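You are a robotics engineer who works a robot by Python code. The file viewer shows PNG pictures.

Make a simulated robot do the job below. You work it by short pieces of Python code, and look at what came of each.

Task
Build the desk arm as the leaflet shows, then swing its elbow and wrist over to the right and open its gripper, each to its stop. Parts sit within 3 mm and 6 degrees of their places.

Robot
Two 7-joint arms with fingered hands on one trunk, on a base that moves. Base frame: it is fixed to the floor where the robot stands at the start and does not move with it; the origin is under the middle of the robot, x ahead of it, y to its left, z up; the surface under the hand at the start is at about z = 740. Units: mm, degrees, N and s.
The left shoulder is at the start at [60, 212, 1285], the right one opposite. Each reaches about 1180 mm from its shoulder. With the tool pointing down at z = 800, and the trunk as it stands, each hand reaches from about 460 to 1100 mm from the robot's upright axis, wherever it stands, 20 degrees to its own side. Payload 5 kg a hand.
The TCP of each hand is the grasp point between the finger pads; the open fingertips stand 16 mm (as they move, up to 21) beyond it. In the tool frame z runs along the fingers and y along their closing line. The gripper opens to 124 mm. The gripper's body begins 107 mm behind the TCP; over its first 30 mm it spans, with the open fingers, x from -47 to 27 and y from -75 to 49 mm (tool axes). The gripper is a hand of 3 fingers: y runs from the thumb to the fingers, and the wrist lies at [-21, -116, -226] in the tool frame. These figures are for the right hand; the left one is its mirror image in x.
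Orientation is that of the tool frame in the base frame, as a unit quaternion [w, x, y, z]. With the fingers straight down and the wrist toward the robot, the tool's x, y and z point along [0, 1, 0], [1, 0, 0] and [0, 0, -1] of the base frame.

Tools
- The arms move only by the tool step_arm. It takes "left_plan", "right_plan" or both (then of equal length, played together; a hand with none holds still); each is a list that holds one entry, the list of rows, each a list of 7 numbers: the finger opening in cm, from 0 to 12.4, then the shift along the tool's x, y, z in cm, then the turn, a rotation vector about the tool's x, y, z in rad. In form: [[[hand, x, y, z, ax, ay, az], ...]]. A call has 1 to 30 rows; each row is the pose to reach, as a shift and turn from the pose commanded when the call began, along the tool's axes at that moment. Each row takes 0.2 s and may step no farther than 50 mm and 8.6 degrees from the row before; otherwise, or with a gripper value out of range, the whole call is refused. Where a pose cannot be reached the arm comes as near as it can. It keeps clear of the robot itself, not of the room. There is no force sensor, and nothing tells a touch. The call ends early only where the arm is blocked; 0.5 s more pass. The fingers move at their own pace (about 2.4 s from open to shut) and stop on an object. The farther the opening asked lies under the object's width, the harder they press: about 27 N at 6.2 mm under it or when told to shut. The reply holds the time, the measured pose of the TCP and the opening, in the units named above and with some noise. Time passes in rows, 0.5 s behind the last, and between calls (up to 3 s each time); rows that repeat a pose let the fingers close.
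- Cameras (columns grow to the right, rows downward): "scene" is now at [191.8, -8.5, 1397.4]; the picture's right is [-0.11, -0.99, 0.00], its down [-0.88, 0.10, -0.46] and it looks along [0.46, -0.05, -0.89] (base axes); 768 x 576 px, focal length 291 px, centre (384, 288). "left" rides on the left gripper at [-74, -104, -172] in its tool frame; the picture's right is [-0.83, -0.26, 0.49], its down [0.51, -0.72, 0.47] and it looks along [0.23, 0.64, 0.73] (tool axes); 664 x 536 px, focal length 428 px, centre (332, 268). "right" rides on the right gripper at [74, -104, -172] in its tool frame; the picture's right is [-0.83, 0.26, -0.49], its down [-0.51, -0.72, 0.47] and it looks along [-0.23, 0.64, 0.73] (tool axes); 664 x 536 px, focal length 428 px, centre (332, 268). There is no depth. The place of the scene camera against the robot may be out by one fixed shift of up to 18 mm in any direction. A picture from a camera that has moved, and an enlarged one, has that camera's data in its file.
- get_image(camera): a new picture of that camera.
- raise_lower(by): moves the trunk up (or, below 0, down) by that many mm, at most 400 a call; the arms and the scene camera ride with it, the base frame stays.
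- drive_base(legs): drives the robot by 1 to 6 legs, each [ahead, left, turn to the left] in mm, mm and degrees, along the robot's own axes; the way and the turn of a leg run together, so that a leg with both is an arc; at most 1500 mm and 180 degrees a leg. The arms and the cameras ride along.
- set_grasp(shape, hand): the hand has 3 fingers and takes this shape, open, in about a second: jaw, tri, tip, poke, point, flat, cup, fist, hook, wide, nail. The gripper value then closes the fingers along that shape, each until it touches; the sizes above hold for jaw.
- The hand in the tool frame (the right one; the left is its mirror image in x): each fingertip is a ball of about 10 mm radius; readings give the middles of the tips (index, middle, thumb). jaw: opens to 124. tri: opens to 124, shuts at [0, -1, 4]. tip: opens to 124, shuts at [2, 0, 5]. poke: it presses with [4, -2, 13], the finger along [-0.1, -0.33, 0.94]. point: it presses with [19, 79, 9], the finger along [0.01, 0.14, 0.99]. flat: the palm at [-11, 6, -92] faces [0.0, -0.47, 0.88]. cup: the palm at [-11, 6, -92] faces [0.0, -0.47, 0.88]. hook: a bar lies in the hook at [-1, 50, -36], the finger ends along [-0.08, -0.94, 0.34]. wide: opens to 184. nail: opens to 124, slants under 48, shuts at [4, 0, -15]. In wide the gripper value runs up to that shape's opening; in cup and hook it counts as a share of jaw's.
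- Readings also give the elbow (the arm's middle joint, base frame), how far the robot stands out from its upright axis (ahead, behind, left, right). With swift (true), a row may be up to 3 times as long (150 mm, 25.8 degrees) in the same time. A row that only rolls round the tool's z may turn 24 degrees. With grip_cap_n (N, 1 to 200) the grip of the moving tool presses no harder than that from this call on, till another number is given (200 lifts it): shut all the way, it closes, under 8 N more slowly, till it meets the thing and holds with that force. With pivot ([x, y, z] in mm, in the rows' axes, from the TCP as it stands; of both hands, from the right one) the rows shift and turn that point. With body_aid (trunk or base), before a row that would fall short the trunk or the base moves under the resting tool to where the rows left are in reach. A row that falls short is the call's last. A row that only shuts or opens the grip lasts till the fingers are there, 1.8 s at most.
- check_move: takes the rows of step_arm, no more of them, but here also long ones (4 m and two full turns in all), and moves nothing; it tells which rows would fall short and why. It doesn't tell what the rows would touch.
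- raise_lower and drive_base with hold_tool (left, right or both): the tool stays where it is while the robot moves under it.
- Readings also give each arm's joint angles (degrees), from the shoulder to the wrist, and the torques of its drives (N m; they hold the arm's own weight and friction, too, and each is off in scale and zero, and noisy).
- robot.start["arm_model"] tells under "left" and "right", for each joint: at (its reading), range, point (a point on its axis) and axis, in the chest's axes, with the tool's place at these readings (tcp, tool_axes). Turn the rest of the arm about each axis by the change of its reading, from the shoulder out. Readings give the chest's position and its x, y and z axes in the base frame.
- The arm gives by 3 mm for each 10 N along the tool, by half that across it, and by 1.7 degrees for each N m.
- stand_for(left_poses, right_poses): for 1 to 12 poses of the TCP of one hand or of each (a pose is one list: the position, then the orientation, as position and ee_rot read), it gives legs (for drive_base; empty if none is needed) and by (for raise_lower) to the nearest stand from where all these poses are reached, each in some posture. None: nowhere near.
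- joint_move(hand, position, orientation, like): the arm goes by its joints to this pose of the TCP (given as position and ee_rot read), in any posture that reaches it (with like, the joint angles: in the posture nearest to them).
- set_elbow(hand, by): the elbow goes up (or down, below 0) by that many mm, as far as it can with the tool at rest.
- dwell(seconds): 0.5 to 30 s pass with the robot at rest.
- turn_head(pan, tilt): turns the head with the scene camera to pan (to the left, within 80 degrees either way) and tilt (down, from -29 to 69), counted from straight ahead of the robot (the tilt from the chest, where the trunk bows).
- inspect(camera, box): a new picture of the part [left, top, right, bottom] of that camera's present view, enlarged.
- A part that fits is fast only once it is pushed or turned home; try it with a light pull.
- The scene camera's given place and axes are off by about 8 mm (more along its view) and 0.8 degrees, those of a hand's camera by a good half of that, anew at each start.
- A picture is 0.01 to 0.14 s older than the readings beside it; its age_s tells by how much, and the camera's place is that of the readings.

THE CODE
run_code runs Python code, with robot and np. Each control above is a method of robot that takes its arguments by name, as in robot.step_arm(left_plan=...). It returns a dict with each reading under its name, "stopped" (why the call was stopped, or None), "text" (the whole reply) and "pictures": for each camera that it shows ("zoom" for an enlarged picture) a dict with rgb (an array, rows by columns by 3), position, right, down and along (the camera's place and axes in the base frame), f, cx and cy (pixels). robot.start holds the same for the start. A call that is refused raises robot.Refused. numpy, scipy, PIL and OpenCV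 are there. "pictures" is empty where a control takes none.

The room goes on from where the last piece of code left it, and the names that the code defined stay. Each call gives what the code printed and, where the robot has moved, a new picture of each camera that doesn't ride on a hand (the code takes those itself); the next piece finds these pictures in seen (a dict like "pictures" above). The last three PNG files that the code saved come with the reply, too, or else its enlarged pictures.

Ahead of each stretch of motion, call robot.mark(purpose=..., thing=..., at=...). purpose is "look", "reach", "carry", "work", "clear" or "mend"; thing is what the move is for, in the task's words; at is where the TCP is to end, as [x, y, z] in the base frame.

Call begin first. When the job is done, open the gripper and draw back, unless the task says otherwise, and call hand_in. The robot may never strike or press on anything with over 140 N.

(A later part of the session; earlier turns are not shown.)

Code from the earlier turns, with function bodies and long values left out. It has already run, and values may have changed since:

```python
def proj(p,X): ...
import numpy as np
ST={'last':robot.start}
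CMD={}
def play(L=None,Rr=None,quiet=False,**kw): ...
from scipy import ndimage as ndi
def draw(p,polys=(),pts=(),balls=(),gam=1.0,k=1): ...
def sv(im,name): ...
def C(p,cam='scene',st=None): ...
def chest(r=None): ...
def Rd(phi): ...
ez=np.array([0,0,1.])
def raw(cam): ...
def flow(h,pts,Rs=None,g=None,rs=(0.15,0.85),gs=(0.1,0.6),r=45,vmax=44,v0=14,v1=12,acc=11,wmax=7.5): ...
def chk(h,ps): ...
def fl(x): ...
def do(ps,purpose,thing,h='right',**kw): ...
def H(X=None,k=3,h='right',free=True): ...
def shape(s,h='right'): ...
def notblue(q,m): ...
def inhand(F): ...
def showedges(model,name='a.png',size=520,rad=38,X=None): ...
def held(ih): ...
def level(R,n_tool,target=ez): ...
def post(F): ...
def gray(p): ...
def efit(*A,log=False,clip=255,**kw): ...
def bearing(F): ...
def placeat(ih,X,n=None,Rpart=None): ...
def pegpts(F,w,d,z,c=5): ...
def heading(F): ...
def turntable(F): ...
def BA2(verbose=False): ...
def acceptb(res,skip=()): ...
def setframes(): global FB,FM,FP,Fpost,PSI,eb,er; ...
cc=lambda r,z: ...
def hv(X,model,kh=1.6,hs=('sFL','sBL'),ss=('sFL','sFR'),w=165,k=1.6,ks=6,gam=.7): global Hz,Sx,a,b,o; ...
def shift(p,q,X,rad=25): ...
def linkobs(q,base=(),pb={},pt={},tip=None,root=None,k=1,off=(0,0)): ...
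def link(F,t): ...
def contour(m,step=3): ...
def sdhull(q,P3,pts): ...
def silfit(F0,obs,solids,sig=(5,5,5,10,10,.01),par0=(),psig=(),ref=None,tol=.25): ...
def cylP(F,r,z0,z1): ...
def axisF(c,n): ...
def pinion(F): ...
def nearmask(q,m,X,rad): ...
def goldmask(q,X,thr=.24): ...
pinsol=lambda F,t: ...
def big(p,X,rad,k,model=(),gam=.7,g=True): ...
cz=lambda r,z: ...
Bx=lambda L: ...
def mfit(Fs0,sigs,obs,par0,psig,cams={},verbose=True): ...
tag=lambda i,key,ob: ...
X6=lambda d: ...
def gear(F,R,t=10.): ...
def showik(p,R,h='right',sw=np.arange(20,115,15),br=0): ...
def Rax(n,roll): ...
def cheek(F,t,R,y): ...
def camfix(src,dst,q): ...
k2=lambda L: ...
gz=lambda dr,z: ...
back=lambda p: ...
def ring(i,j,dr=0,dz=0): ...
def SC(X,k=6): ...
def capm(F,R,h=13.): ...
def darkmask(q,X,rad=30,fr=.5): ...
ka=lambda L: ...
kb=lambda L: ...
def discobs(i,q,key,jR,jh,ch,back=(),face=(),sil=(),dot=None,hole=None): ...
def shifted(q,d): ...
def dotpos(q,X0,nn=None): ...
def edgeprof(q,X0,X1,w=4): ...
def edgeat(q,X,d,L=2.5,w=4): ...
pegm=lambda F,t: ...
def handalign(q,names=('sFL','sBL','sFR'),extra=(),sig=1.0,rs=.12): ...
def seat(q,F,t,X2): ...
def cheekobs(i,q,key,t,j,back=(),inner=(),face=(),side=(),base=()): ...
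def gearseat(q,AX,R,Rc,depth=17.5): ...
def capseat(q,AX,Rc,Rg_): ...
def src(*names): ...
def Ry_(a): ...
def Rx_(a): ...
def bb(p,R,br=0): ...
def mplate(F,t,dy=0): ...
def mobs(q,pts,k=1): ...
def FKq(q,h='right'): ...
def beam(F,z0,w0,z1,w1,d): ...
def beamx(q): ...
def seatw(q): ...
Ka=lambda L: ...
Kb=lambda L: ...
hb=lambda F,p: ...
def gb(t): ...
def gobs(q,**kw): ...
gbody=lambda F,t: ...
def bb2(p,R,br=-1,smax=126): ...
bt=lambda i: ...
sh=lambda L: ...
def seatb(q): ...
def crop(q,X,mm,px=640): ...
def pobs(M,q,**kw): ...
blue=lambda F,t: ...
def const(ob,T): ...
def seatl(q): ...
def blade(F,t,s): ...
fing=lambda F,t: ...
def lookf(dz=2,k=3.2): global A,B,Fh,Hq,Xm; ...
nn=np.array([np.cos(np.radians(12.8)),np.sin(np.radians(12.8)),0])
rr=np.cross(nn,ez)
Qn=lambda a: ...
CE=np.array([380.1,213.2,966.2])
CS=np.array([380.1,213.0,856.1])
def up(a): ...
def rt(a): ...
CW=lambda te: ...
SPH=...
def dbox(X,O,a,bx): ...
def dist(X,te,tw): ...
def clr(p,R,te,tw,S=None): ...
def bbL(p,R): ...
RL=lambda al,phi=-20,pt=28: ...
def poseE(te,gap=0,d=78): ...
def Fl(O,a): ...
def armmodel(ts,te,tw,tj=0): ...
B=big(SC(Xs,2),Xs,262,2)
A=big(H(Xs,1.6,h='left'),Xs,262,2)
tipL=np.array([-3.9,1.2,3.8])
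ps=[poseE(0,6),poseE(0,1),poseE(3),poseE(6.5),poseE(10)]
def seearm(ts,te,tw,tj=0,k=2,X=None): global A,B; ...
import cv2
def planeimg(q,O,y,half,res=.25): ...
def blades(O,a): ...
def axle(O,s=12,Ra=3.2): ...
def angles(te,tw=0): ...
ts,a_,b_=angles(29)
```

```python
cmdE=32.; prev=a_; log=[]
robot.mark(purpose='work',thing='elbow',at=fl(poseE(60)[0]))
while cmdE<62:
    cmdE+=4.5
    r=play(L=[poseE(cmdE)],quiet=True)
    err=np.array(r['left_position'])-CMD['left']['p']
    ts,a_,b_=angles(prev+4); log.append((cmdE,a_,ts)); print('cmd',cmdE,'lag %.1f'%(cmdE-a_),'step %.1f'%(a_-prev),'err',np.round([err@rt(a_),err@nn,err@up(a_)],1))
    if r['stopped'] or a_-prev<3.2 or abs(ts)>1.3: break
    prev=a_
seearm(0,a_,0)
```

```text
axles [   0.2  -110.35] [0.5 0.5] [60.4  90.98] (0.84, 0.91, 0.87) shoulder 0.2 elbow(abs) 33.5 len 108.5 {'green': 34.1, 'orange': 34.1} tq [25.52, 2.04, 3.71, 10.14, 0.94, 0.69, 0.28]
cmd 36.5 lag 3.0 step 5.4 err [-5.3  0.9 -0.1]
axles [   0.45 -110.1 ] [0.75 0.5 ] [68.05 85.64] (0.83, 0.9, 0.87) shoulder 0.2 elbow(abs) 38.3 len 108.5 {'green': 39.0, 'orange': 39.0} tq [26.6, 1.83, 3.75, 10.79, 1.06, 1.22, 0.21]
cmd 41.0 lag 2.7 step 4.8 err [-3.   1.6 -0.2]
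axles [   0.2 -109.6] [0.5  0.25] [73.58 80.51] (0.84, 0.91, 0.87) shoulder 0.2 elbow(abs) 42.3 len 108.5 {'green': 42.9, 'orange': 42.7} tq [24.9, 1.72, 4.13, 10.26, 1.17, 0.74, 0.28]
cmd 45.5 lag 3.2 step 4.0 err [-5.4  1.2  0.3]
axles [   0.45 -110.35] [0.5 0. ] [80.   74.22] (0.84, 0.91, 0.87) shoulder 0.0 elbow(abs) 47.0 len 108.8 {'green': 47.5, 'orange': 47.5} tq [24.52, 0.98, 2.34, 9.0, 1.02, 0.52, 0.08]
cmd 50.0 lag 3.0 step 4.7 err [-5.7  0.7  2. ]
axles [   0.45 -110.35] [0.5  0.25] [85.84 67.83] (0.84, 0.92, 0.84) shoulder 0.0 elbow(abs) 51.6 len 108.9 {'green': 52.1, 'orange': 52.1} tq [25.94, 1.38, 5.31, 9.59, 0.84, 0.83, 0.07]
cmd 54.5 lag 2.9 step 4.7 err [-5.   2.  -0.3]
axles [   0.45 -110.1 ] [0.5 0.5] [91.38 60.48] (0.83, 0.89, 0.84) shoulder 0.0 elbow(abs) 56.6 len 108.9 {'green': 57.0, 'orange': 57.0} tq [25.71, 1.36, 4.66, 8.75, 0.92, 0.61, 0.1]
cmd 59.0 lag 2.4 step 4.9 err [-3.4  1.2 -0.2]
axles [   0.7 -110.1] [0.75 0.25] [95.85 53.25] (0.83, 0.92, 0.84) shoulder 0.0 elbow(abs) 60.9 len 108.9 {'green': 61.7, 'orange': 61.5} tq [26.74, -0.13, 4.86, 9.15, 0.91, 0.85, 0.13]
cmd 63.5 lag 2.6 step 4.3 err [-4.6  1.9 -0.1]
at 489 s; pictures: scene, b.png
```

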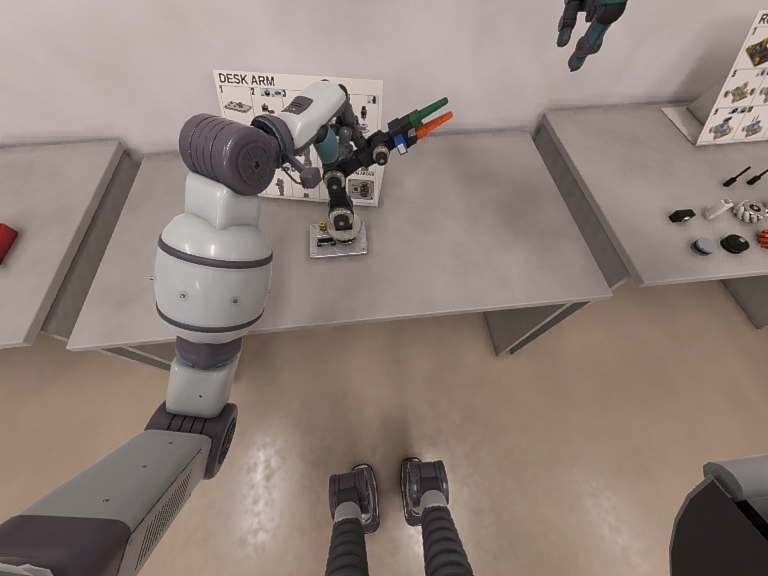

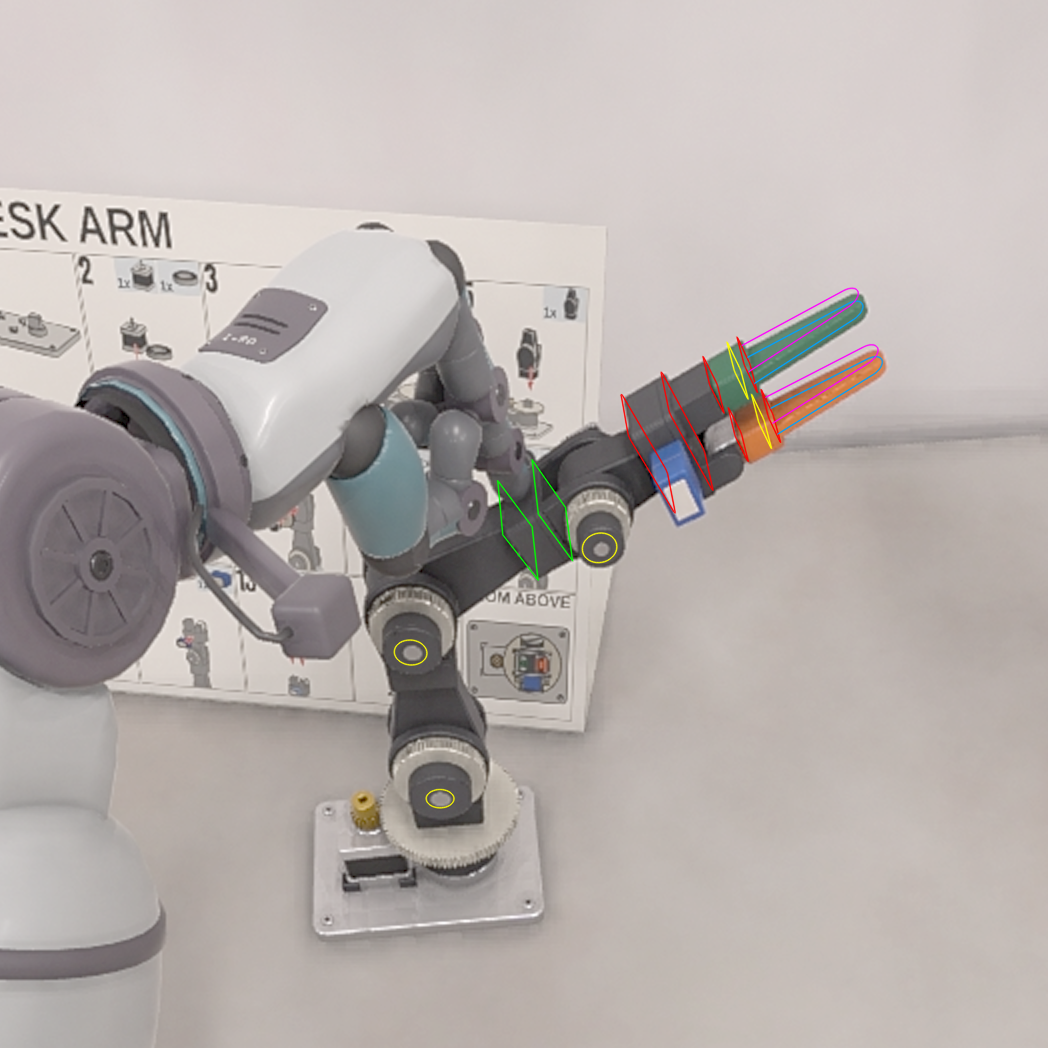

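```python
def poseE(te,gap=0,d=78):
    R=RL(max(50-.6*te,11.9)); X=CE+d*up(te)-(24.5+gap)*rt(te); return X-R@tipL,R,0.
print([clr(*poseE(t)[:2],t-3,0) for t in (65,75,85,95,105)])
robot.mark(purpose='work',thing='elbow',at=fl(poseE(93)[0]))
while cmdE<93:
    cmdE+=4.5
    r=play(L=[poseE(cmdE)],quiet=True)
    err=np.array(r['left_position'])-CMD['left']['p']
    ts,a_,b_=angles(prev+4); log.append((cmdE,a_,ts)); print('cmd',cmdE,'lag %.1f'%(cmdE-a_),'step %.1f'%(a_-prev),'err',np.round([err@rt(a_),err@nn,err@up(a_)],1))
    if r['stopped'] or a_-prev<3.2 or abs(ts)>1.3: break
    prev=a_
seearm(0,a_,0)
```

```text
[(np.float64(12.2), 0), (np.float64(14.1), 0), (np.float64(15.4), 0), (np.float64(14.9), 0), (np.float64(13.8), 0)]
axles [   0.45 -109.35] [1.   0.25] [99.84 45.5 ] (0.82, 0.93, 0.85) shoulder 0.3 elbow(abs) 65.4 len 108.7 {'green': 66.1, 'orange': 65.9} tq [26.36, -0.92, 4.51, 10.26, 1.05, 1.13, 0.08]
cmd 68.0 lag 2.6 step 4.5 err [-2.8  1.9 -0.7]
axles [   0.45 -109.6 ] [0.75 0.25] [102.69  38.31] (0.83, 0.92, 0.85) shoulder 0.2 elbow(abs) 69.5 len 108.8 {'green': 70.1, 'orange': 70.1} tq [25.74, -0.35, 4.34, 9.13, 0.84, 0.71, 0.32]
cmd 72.5 lag 3.0 step 4.1 err [-2.9  1.  -0.3]
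axles [   0.45 -109.35] [1.25 0.25] [102.93  38.38] (0.82, 0.91, 0.84) shoulder 0.4 elbow(abs) 69.4 len 108.6 {'green': 70.2, 'orange': 70.4} tq [20.25, -2.25, -2.13, 6.57, 1.75, -1.01, -0.02]
cmd 77.0 lag 7.6 step -0.1 err [-9.9  1.4 -2.3]
at 491 s; pictures: scene, b.png
```

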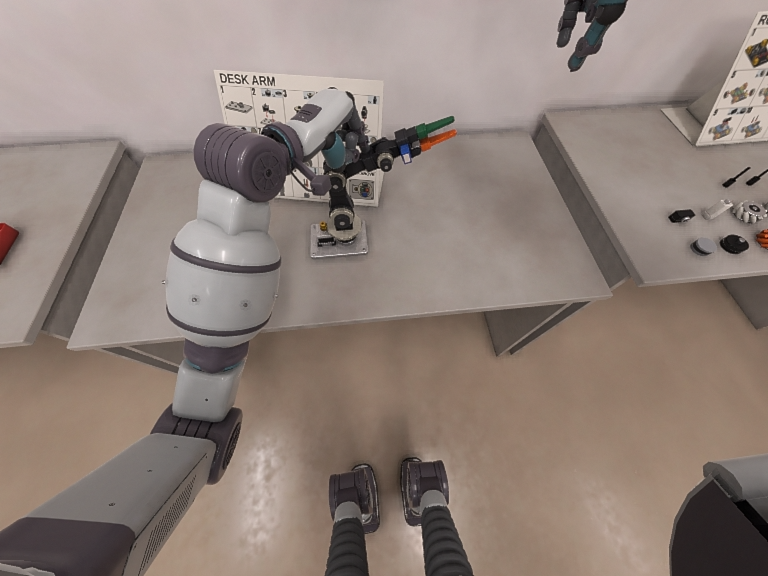

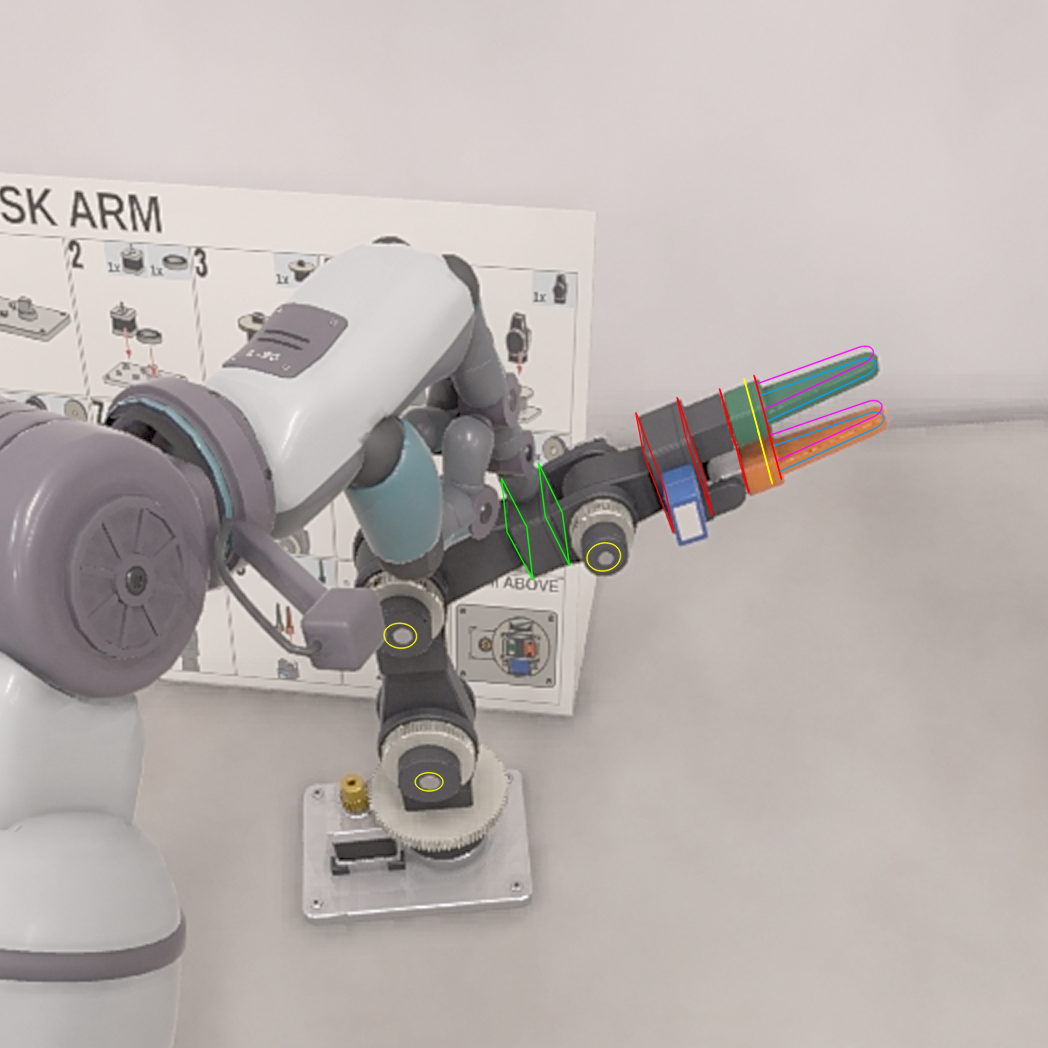

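```python
TE=69.4; CWp=CW(TE)+.5*rr
SPH[7]=((-8,-5,-50),12); SPH[8]=((-7,8,-48),8); SPH[9]=((-10,-24,-42),14); SPH[10]=((-8,-48,-55),15)
def poseW(tw,gap=0,d=63,al=None):
    al=11.9-.42*max(tw,0) if al is None else al
    R=RL(al); X=CWp+d*up(TE+tw)-(30.7+gap)*rt(TE+tw)-1.0*nn; return X-R@tipL,R,0.
cam=C(raw('scene'))['position']
for tw in (0,20,40,55,70,90):
    for al in (None,5):
        p,R,_=poseW(tw,al=al); print(tw,al,np.round(p),clr(p,R,TE,tw),bbL(p,R))
p1,R1,_=poseW(0,10); c=CMD['left']
way=[poseE(TE,14)[0],CWp+10*up(TE)-50*rt(TE)-R1@tipL,CWp+55*up(TE)-50*rt(TE)-R1@tipL,p1]
ps=flow('left',way,r=14,v0=9,v1=7,vmax=24,acc=7)
print([round(dist(p+R@tipL,TE,0)-9,1) for p,R,g in ps],[clr(p,R,TE,0)[0] for p,R,g in ps])
chk('left',ps+[poseW(t) for t in np.arange(0,91,6)])
```

```text
0 None [ 411.   71. 1057.] (np.float64(18.7), 0) (7, 21, [43, 0, -21, 123, 20, -70, 5])
0 5 [ 411.   71. 1058.] (np.float64(18.0), 0) (7, 21, [45, -1, -22, 123, 16, -76, 2])
20 None [ 414.   57. 1038.] (np.float64(19.3), 0) (14, 22, [46, 3, -28, 122, 15, -73, 8])
20 5 [ 414.   57. 1038.] (np.float64(19.2), 0) (14, 22, [46, 4, -28, 122, 16, -71, 8])
40 None [ 416.   50. 1016.] (np.float64(17.8), 0) (14, 24, [47, 2, -31, 120, 9, -77, 4])
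40 5 [ 416.   50. 1015.] (np.float64(16.0), 0) (14, 24, [44, 4, -29, 120, 15, -68, 8])
55 None [416.  50. 998.] (np.float64(16.3), 0) (21, 25, [51, 6, -37, 119, 8, -79, 7])
55 5 [416.  50. 997.] (np.float64(12.4), 10) (14, 24, [43, 5, -29, 120, 14, -66, 8])
70 None [415.  54. 981.] (np.float64(14.8), 0) (21, 27, [51, 5, -38, 117, 4, -81, 3])
70 5 [415.  55. 979.] (np.float64(5.3), 9) (14, 25, [41, 5, -29, 119, 15, -64, 7])
90 None [412.  66. 961.] (np.float64(8.1), 10) (28, 28, [54, 9, -44, 116, 3, -85, 4])
90 5 [412.  68. 959.] (np.float64(-10.0), 4) (14, 25, [39, 6, -28, 119, 16, -62, 5])
[np.float64(0.8), np.float64(13.8), np.float64(19.5), np.float64(18.8), np.float64(16.8), np.float64(15.0), np.float64(9.5)] [np.float64(18.4), np.float64(32.4), np.float64(38.6), np.float64(36.3), np.float64(36.0), np.float64(34.6), np.float64(28.7)]
every row is in reach
at 491 s; pictures: scene
```

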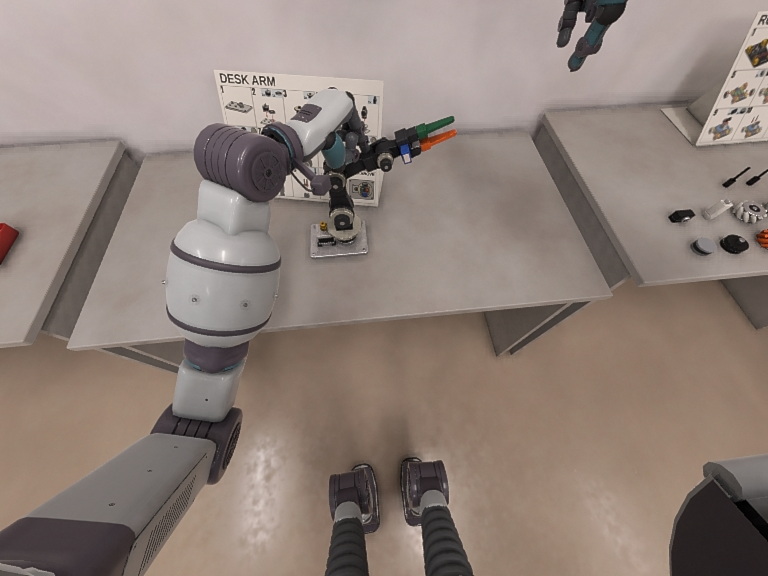

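```python
robot.mark(purpose='reach',thing='wrist',at=fl(p1)); play(L=ps)
Xs=CWp+63*up(TE)-25*rt(TE); A=big(H(Xs,1.3,h='left'),Xs,262,2); sv(draw(A,armmodel(0,TE,.7),gam=.5),'a.png')
ts,a_,b_=angles(TE); seearm(0,TE,.7,X=CWp+30*up(TE))
```

```text
left tcp [ 412.76   75.84 1067.49] err [2.49 1.2  0.97] (read [0.53 0.26 2.18] ) aerr [ 0.21 -0.    0.16] w 0.1 q [ 51.  14. -31. 124.  22. -66.  22.]
axles [   0.2 -109.6] [0.5  0.25] [102.19  38.57] (0.83, 0.91, 0.84) shoulder 0.2 elbow(abs) 69.4 len 108.7 {'green': 69.8, 'orange': 70.1} tq [32.37, -1.75, 9.86, 9.24, -0.07, 1.77, 0.16]
at 493 s; pictures: scene, a.png, b.png
```

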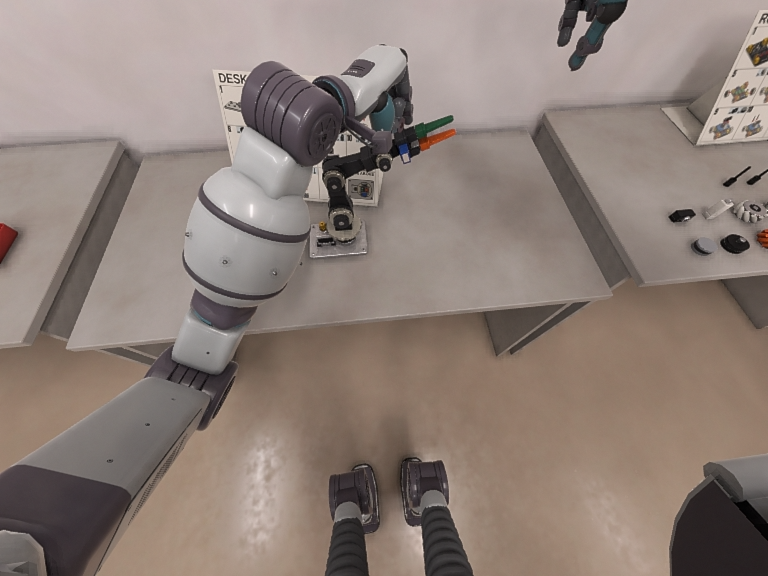

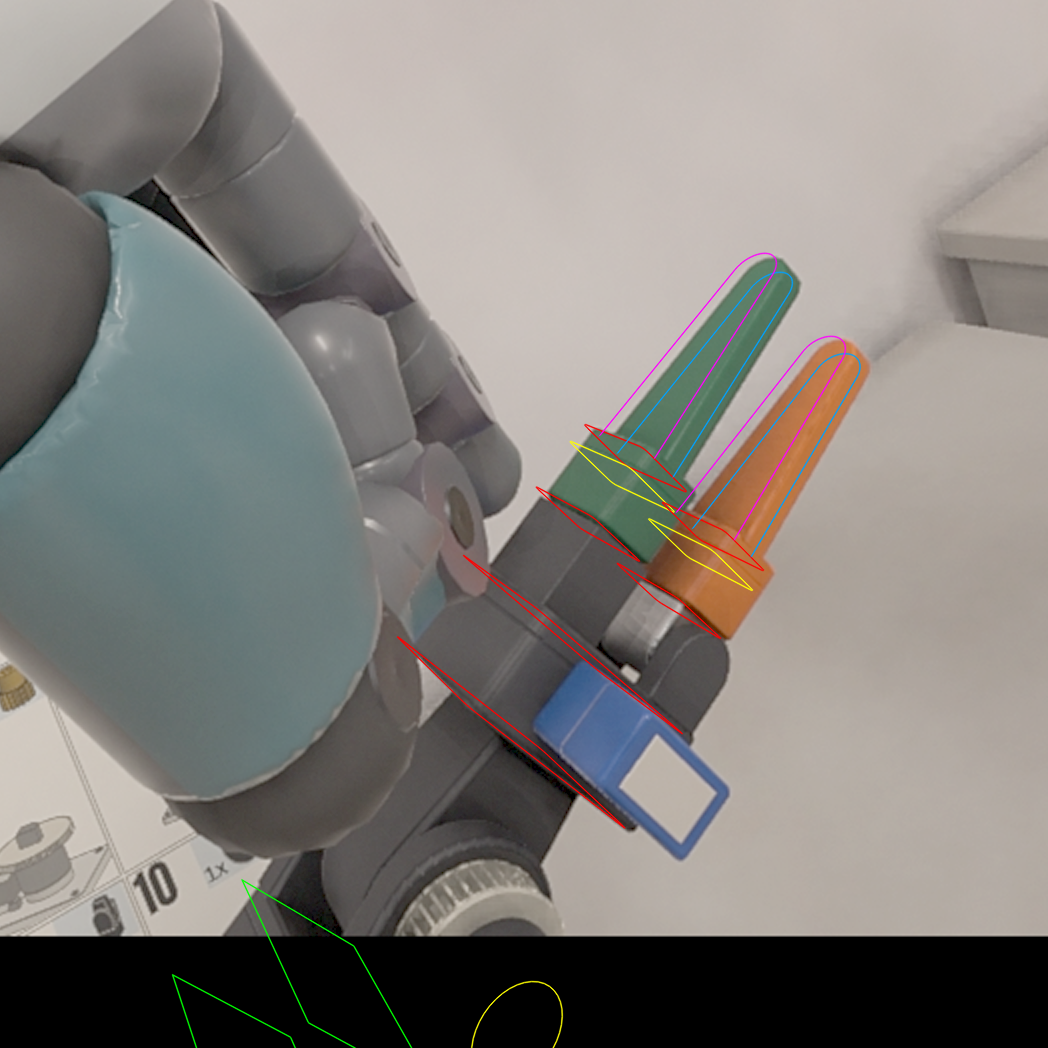

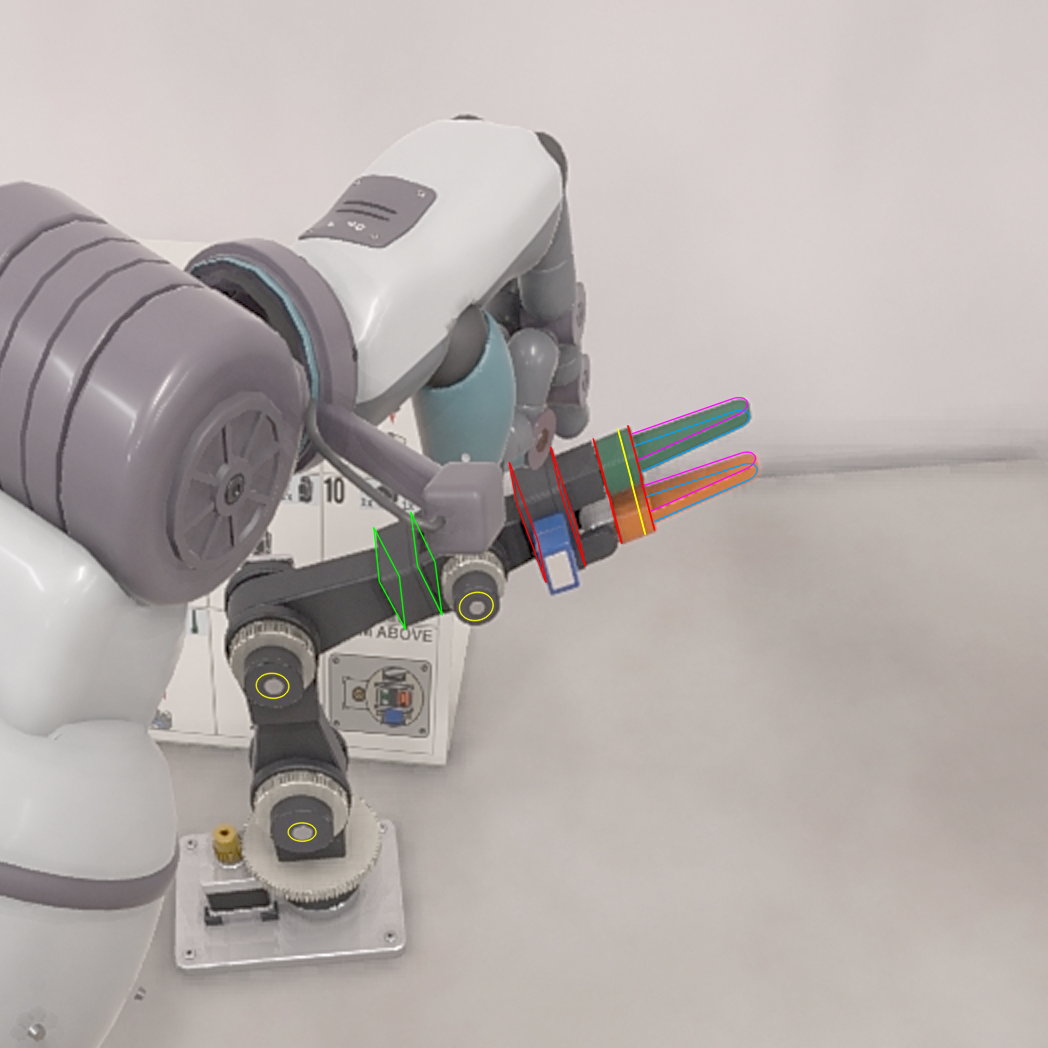

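```python
def blades(O,a,cam='scene'):
    Xb=O+112*up(a); q=SC(Xb,5) if cam=='scene' else H(Xb,1.5,h=cam,free=False)
    im,U,V=planeimg(q,Xb,0,70,.4); R_,G_,B_=im[...,0],im[...,1],im[...,2]; out={}
    for nm,m in (('green',(G_>R_*1.08)&(G_>B_*1.08)),('orange',(R_>G_*1.35)&(G_>B_*1.15))):
        lab,k=ndi.label(m)
        if not k: continue
        m=lab==1+np.argmax(ndi.sum(m,lab,range(1,k+1))); P=np.c_[U[m],V[m]]; d=np.array([np.sin(np.radians(a)),np.cos(np.radians(a))])
        try:
          for _ in range(3):
            s=P@d; t=P@[d[1],-d[0]]; hi=s.max(); ss=np.arange(hi-42,hi-12,1.5); mid=[(t[abs(s-x)<.6].min()+t[abs(s-x)<.6].max())/2 for x in ss]
            sl=np.polyfit(ss,mid,1); d=d+sl[0]*np.array([d[1],-d[0]]); d/=np.linalg.norm(d)
          out[nm]=round(float(np.degrees(np.arctan2(d[0],d[1]))),1)
        except Exception: pass
    return out
print(blades(CWp,70,'left'))
do([poseW(0,4),poseW(1.5)]+[poseW(t) for t in np.arange(6,38.1,5.33)],'work','wrist',h='left')
print(blades(CWp,TE+35,'left'),blades(CWp,TE+35),ST['last']['left_fingertips'])
Xs=CWp+63*up(TE+36)-25*rt(TE+36); A=big(H(Xs,1.3,h='left',free=False),Xs,262,2); sv(draw(A,armmodel(0,TE,36),gam=.5),'a.png'); seearm(0,TE,36,X=CWp+30*up(TE))
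```

```text
{'green': 69.5, 'orange': 69.4}
every row is in reach
left tcp [ 416.17   51.04 1019.62] err [0.29 1.09 1.5 ] (read [0.82 0.35 1.98] ) aerr [-0.15 -0.11  0.25] w 0.1 q [ 55.  12. -39. 120.  13. -74.  18.]
{'green': 104.0, 'orange': 103.7} {'green': 108.6} [[-5.0, 1.8, 4.1], [12.8, -4.0, -56.7], [-8.1, -5.0, -50.1]]
at 495 s; pictures: scene, a.png, b.png
```

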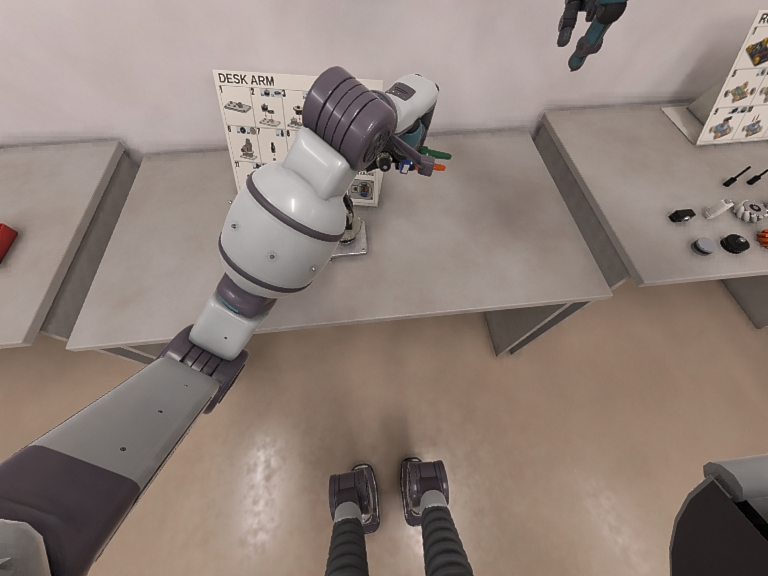

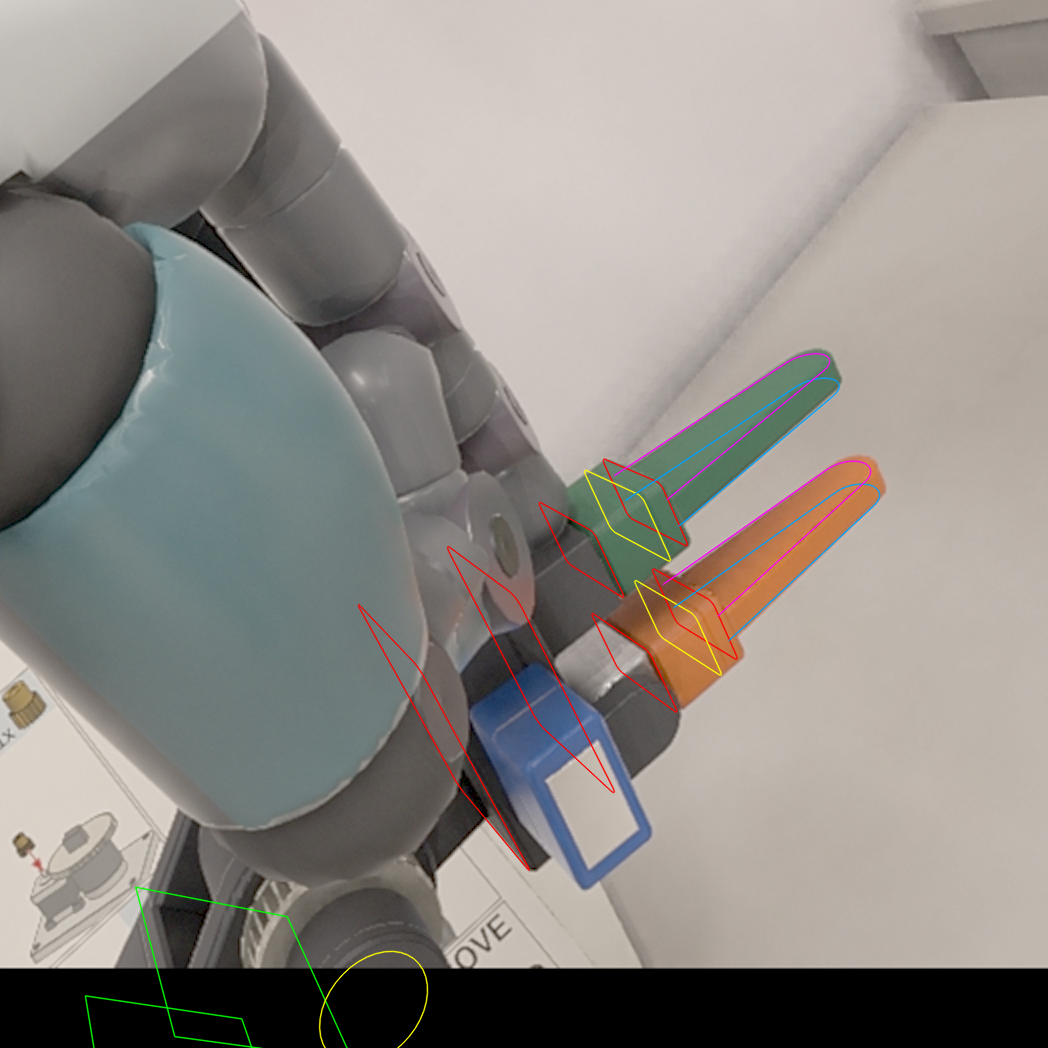

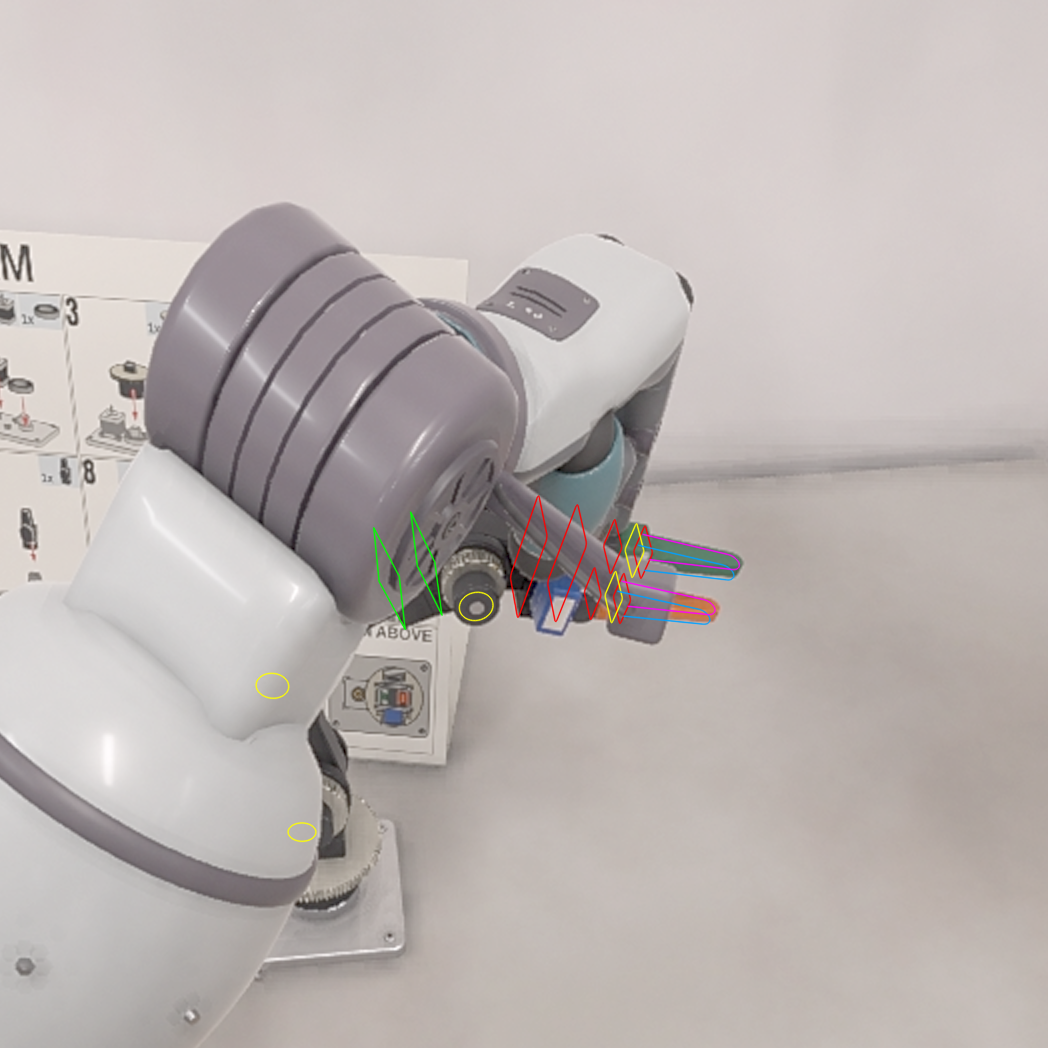

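```python
cmdW=38.; prev=103.9
robot.mark(purpose='work',thing='wrist',at=fl(poseW(75)[0]))
while cmdW<72:
    cmdW+=6
    r=play(L=[poseW(cmdW)],quiet=True)
    err=np.array(r['left_position'])-CMD['left']['p']; b_=blades(CWp,prev+5,'left'); a_=np.mean(list(b_.values()))
    print('cmd',cmdW,b_,'wrist %.1f'%(a_-69.5),'step %.1f'%(a_-prev),'err',np.round([err@rt(a_),err@nn,err@up(a_)],1),r['left_joint torques'])
    if r['stopped'] or a_-prev<4.2 or err@rt(a_)<-5.5: break
    prev=a_
tw=a_-TE+.8
Xs=CWp+63*up(TE+tw)-25*rt(TE+tw); A=big(H(Xs,1.3,h='left',free=False),Xs,262,2); sv(draw(A,armmodel(0,TE,tw),gam=.5),'a.png'); seearm(0,TE,tw,X=CWp+30*up(TE))
```

```text
cmd 44.0 {'green': 105.3, 'orange': 105.2} wrist 35.8 step 1.3 err [-6.2  0.4 -0.4] [25.51, -1.85, 7.18, 4.16, 0.18, -1.12, -0.03]
at 496 s; pictures: scene, a.png, b.png
```

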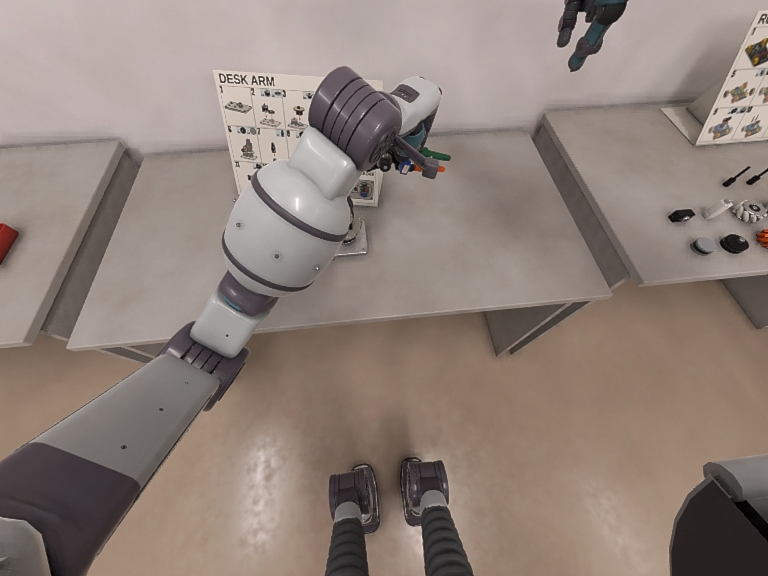

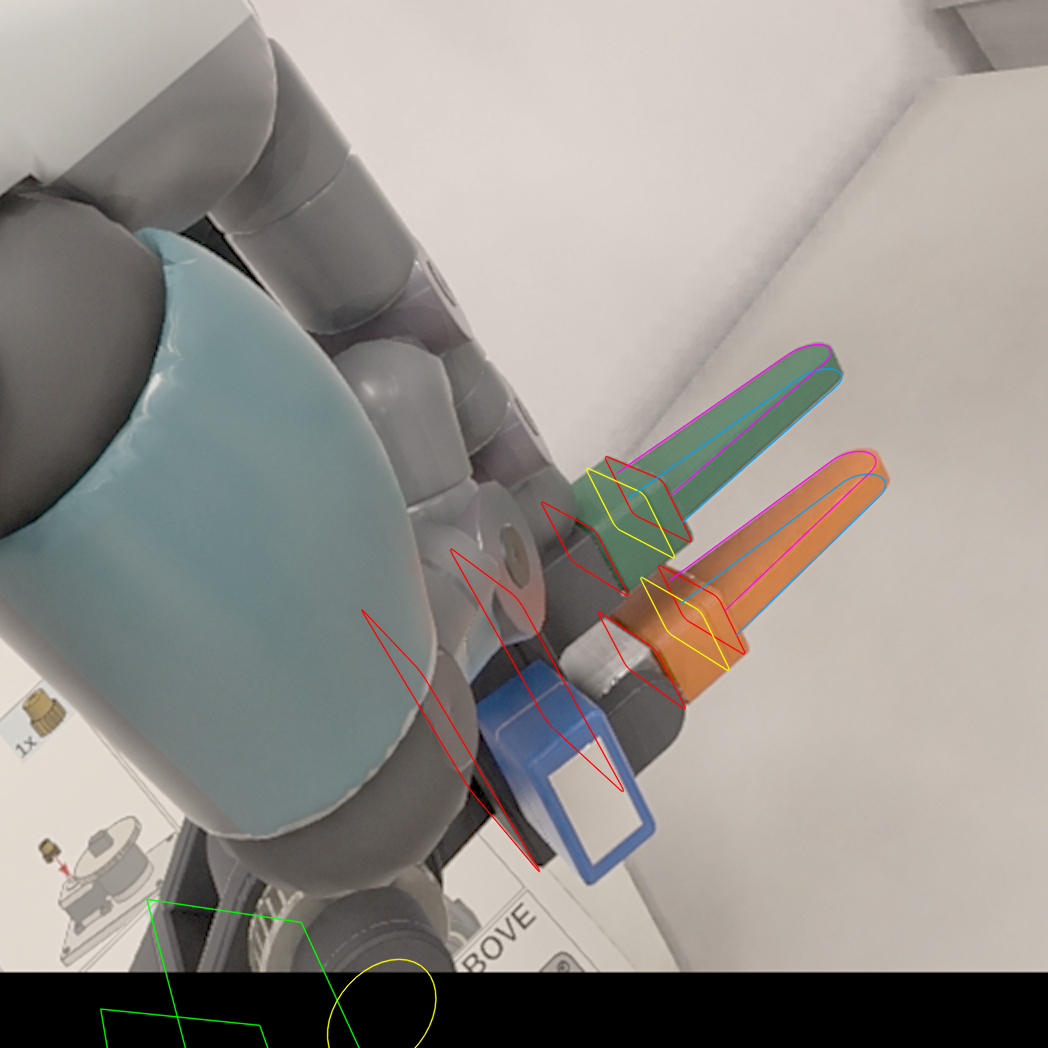

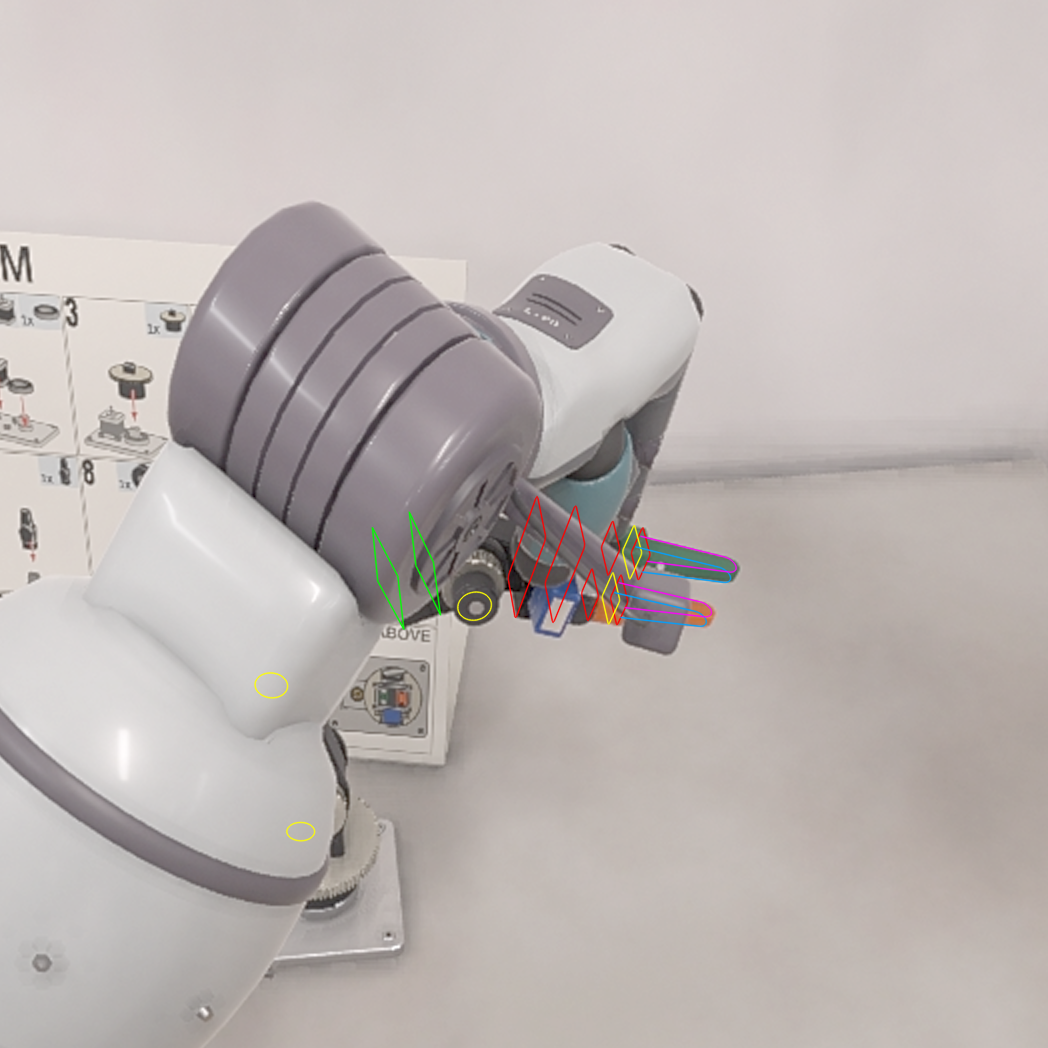

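```python
TWs=35.5; PS=TE+TWs
CJ=CWp+62*up(PS)+14.1*rt(PS)
tipR=np.array([1.5,.3,5.0])
def poseJ(j,back=0,d=56,b0=68,g=38,CJ_=None,ps_=None):
    cj=CJ if CJ_ is None else CJ_; a=PS if ps_ is None else ps_
    R=Qn(b0+.6*j)@Rd(12.8)@Rx_(-2.5); X=cj+d*up(a+j); return X-R@tipR-back*R[:,2],R,g
SPR=[((2,24,-16),12),((3,35,-38),13),((6,42,-62),14),((9,36,-100),17),((-13,-3,-57),10),((-13,-3,-70),10),((-14,20,-50),13),((-16,36,-70),16),((0,-27,-20),14),((0,-42,-45),15),((0,-55,-70),18),((-4,-15,-125),42),((74,-104,-172),25)]
ch=chest()
for j in (0,15,30,45,60):
    p,R,g=poseJ(j); print(j,np.round(p),bb2(p,R),clr(p,R,TE,TWs,SPR))
pj,Rj,_=poseJ(0,38)
psR=flow('right',[pj-60*Rj[:,2],pj],Rs=[Rj],rs=(.05,.8),r=50,v0=8,v1=7,acc=7,vmax=32)
c=CMD['left']; pl=np.array([205.,440,1130]); RLp=Rd(0)@Rx_(-20)
psL=flow('left',[c['p']-45*rt(PS),c['p']-45*rt(PS)+[0,0,70]-60*rr-30*nn,pl],Rs=[RLp],rs=(.15,.9),r=35,v0=10,v1=10,g=124,gs=(.45,.9))
print(len(psL),len(psR)); chk('left',psL); chk('right',psR+[poseJ(t) for t in np.arange(0,61,6)])
for i in range(0,max(len(psL),len(psR))):
    a_=psL[min(i,len(psL)-1)]; b_=psR[min(i,len(psR)-1)]
    dd=min(np.linalg.norm(a_[0]+a_[1]@np.array(c1)-b_[0]-b_[1]@np.array(c2))-r1-r2 for c1,r1 in SPH for c2,r2 in SPR)
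    print(np.round(a_[0]),clr(a_[0],a_[1],TE,TWs)[0],np.round(b_[0]),clr(b_[0],b_[1],TE,TWs,SPR)[0],round(dd))
```

```text
0 [428.   0. 961.] (14, 34, [31, 14, 10, 110, 69, -69, 28]) (np.float64(1.3), 0)
15 [427.   6. 947.] (21, 38, [28, 19, 6, 106, 81, -58, 26]) (np.float64(1.3), 0)
30 [425.  15. 934.] (28, 42, [27, 23, 0, 102, 96, -48, 20]) (np.float64(9.5), 0)
45 [422.  26. 925.] (35, 46, [27, 27, -7, 98, 114, -40, 10]) (np.float64(22.4), 0)
60 [419.  40. 918.] (105, 47, [79, 55, -100, 94, -116, -46, -81]) (np.float64(34.1), 0)
15 14
every row is in reach
every row is in reach
[ 417.   45. 1025.] 24.3 [ 465. -163. 1156.] 222.7 175
[ 417.   42. 1049.] 47.5 [ 463. -156. 1141.] 207.8 161
[ 404.   55. 1078.] 70.3 [ 461. -148. 1124.] 191.0 168
[ 386.   78. 1108.] 90.8 [ 459. -140. 1107.] 174.1 183
[ 366.  111. 1124.] 103.6 [ 456. -132. 1090.] 157.3 220
[ 347.  148. 1125.] 114.5 [ 454. -124. 1073.] 140.5 270
[ 329.  186. 1126.] 130.1 [ 452. -116. 1056.] 123.8 309
[ 311.  224. 1127.] 146.5 [ 449. -108. 1039.] 107.6 348
[ 292.  261. 1127.] 152.7 [ 447. -100. 1022.] 92.3 387
[ 274.  299. 1128.] 168.7 [ 445.  -90. 1007.] 76.7 423
[ 255.  337. 1128.] 192.3 [442. -76. 994.] 59.8 455
[ 237.  374. 1129.] 220.9 [438. -57. 985.] 39.4 480
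[ 222.  405. 1129.] 247.3 [436. -43. 979.] 25.1 501
[ 211.  427. 1130.] 267.0 [434. -34. 975.] 17.0 517
[ 205.  440. 1130.] 279.0 [434. -34. 975.] 17.0 531
at 496 s; pictures: scene
```

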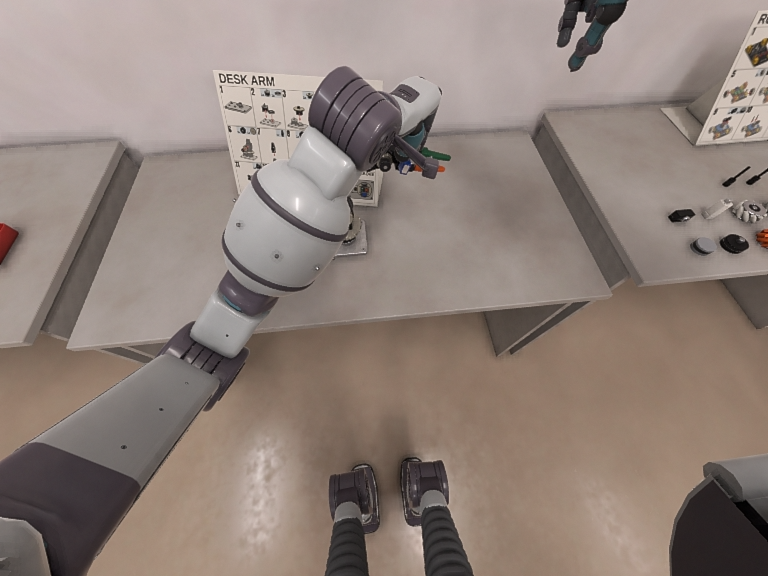

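```python
def poseJ(j,back=0,d=56,b0=76,g=38,off=np.zeros(3)):
    R=Qn(b0+.5*j)@Rd(12.8)@Rx_(-2.5); X=CJ+d*up(PS+j)+off; return X-R@tipR-back*R[:,2],R,g
pj,Rj,_=poseJ(0,30)
psR=flow('right',[pj-60*Rj[:,2],pj],Rs=[Rj],rs=(.03,.8),r=50,v0=8,v1=7,acc=7,vmax=32)
print(len(psR),[clr(p,R,TE,TWs,SPR)[0] for p,R,g in psR[-5:]])
if chk('right',psR+[poseJ(t) for t in np.arange(0,61,6)]):
    robot.mark(purpose='reach',thing='gripper',at=fl(pj)); play(L=psL,Rr=psR); print(ST['last']['left_fingertips'],ST['last']['right_fingertips'])
    ts,a_,b_=angles(TE,TWs); print(blades(CWp,PS,'right'))
    Xs=CJ+50*up(PS); A=big(H(Xs,1.6),Xs,262,2); sv(draw(A,armmodel(0,TE,TWs),gam=.5),'a.png'); seearm(0,TE,TWs,X=CWp+30*up(TE))
```

```text
14 [np.float64(74.5), np.float64(59.1), np.float64(37.8), np.float64(22.8), np.float64(14.6)]
every row is in reach
left tcp [ 204.85  440.98 1129.47] err [-0.15  0.98 -0.53] (read [ 0.   0.2 -1.4] ) aerr [ 0.02 -0.26 -0.02] w 0.1 q [ 36.  43.  13. 142.  50. -90.  19.]
right tcp [432.89 -27.12 966.79] err [-0.18  1.06 -0.76] (read [ 0.73 -0.11 -0.85] ) aerr [-0.04 -0.21 -0.05] w 38.7 q [ 50.  65. -48. 106. 151. -14.  -9.]
[[-4.9, 1.1, 3.4], [12.8, -4.0, -56.7], [-8.3, -5.2, -49.9]] [[1.2, 29.0, 5.0], [-11.3, -3.4, -56.9], [0.3, -30.6, 3.1]]
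axles [   0.2 -109.6] [0.5 0.5] [102.44  38.57] (0.84, 0.91, 0.83) shoulder 0.2 elbow(abs) 69.5 len 108.8 {'green': 104.9, 'orange': 105.1} tq [21.49, 20.34, 10.98, 3.21, -0.48, 1.27, 0.33]
{'green': 107.8, 'orange': 104.4}
at 500 s; pictures: scene, a.png, b.png
```

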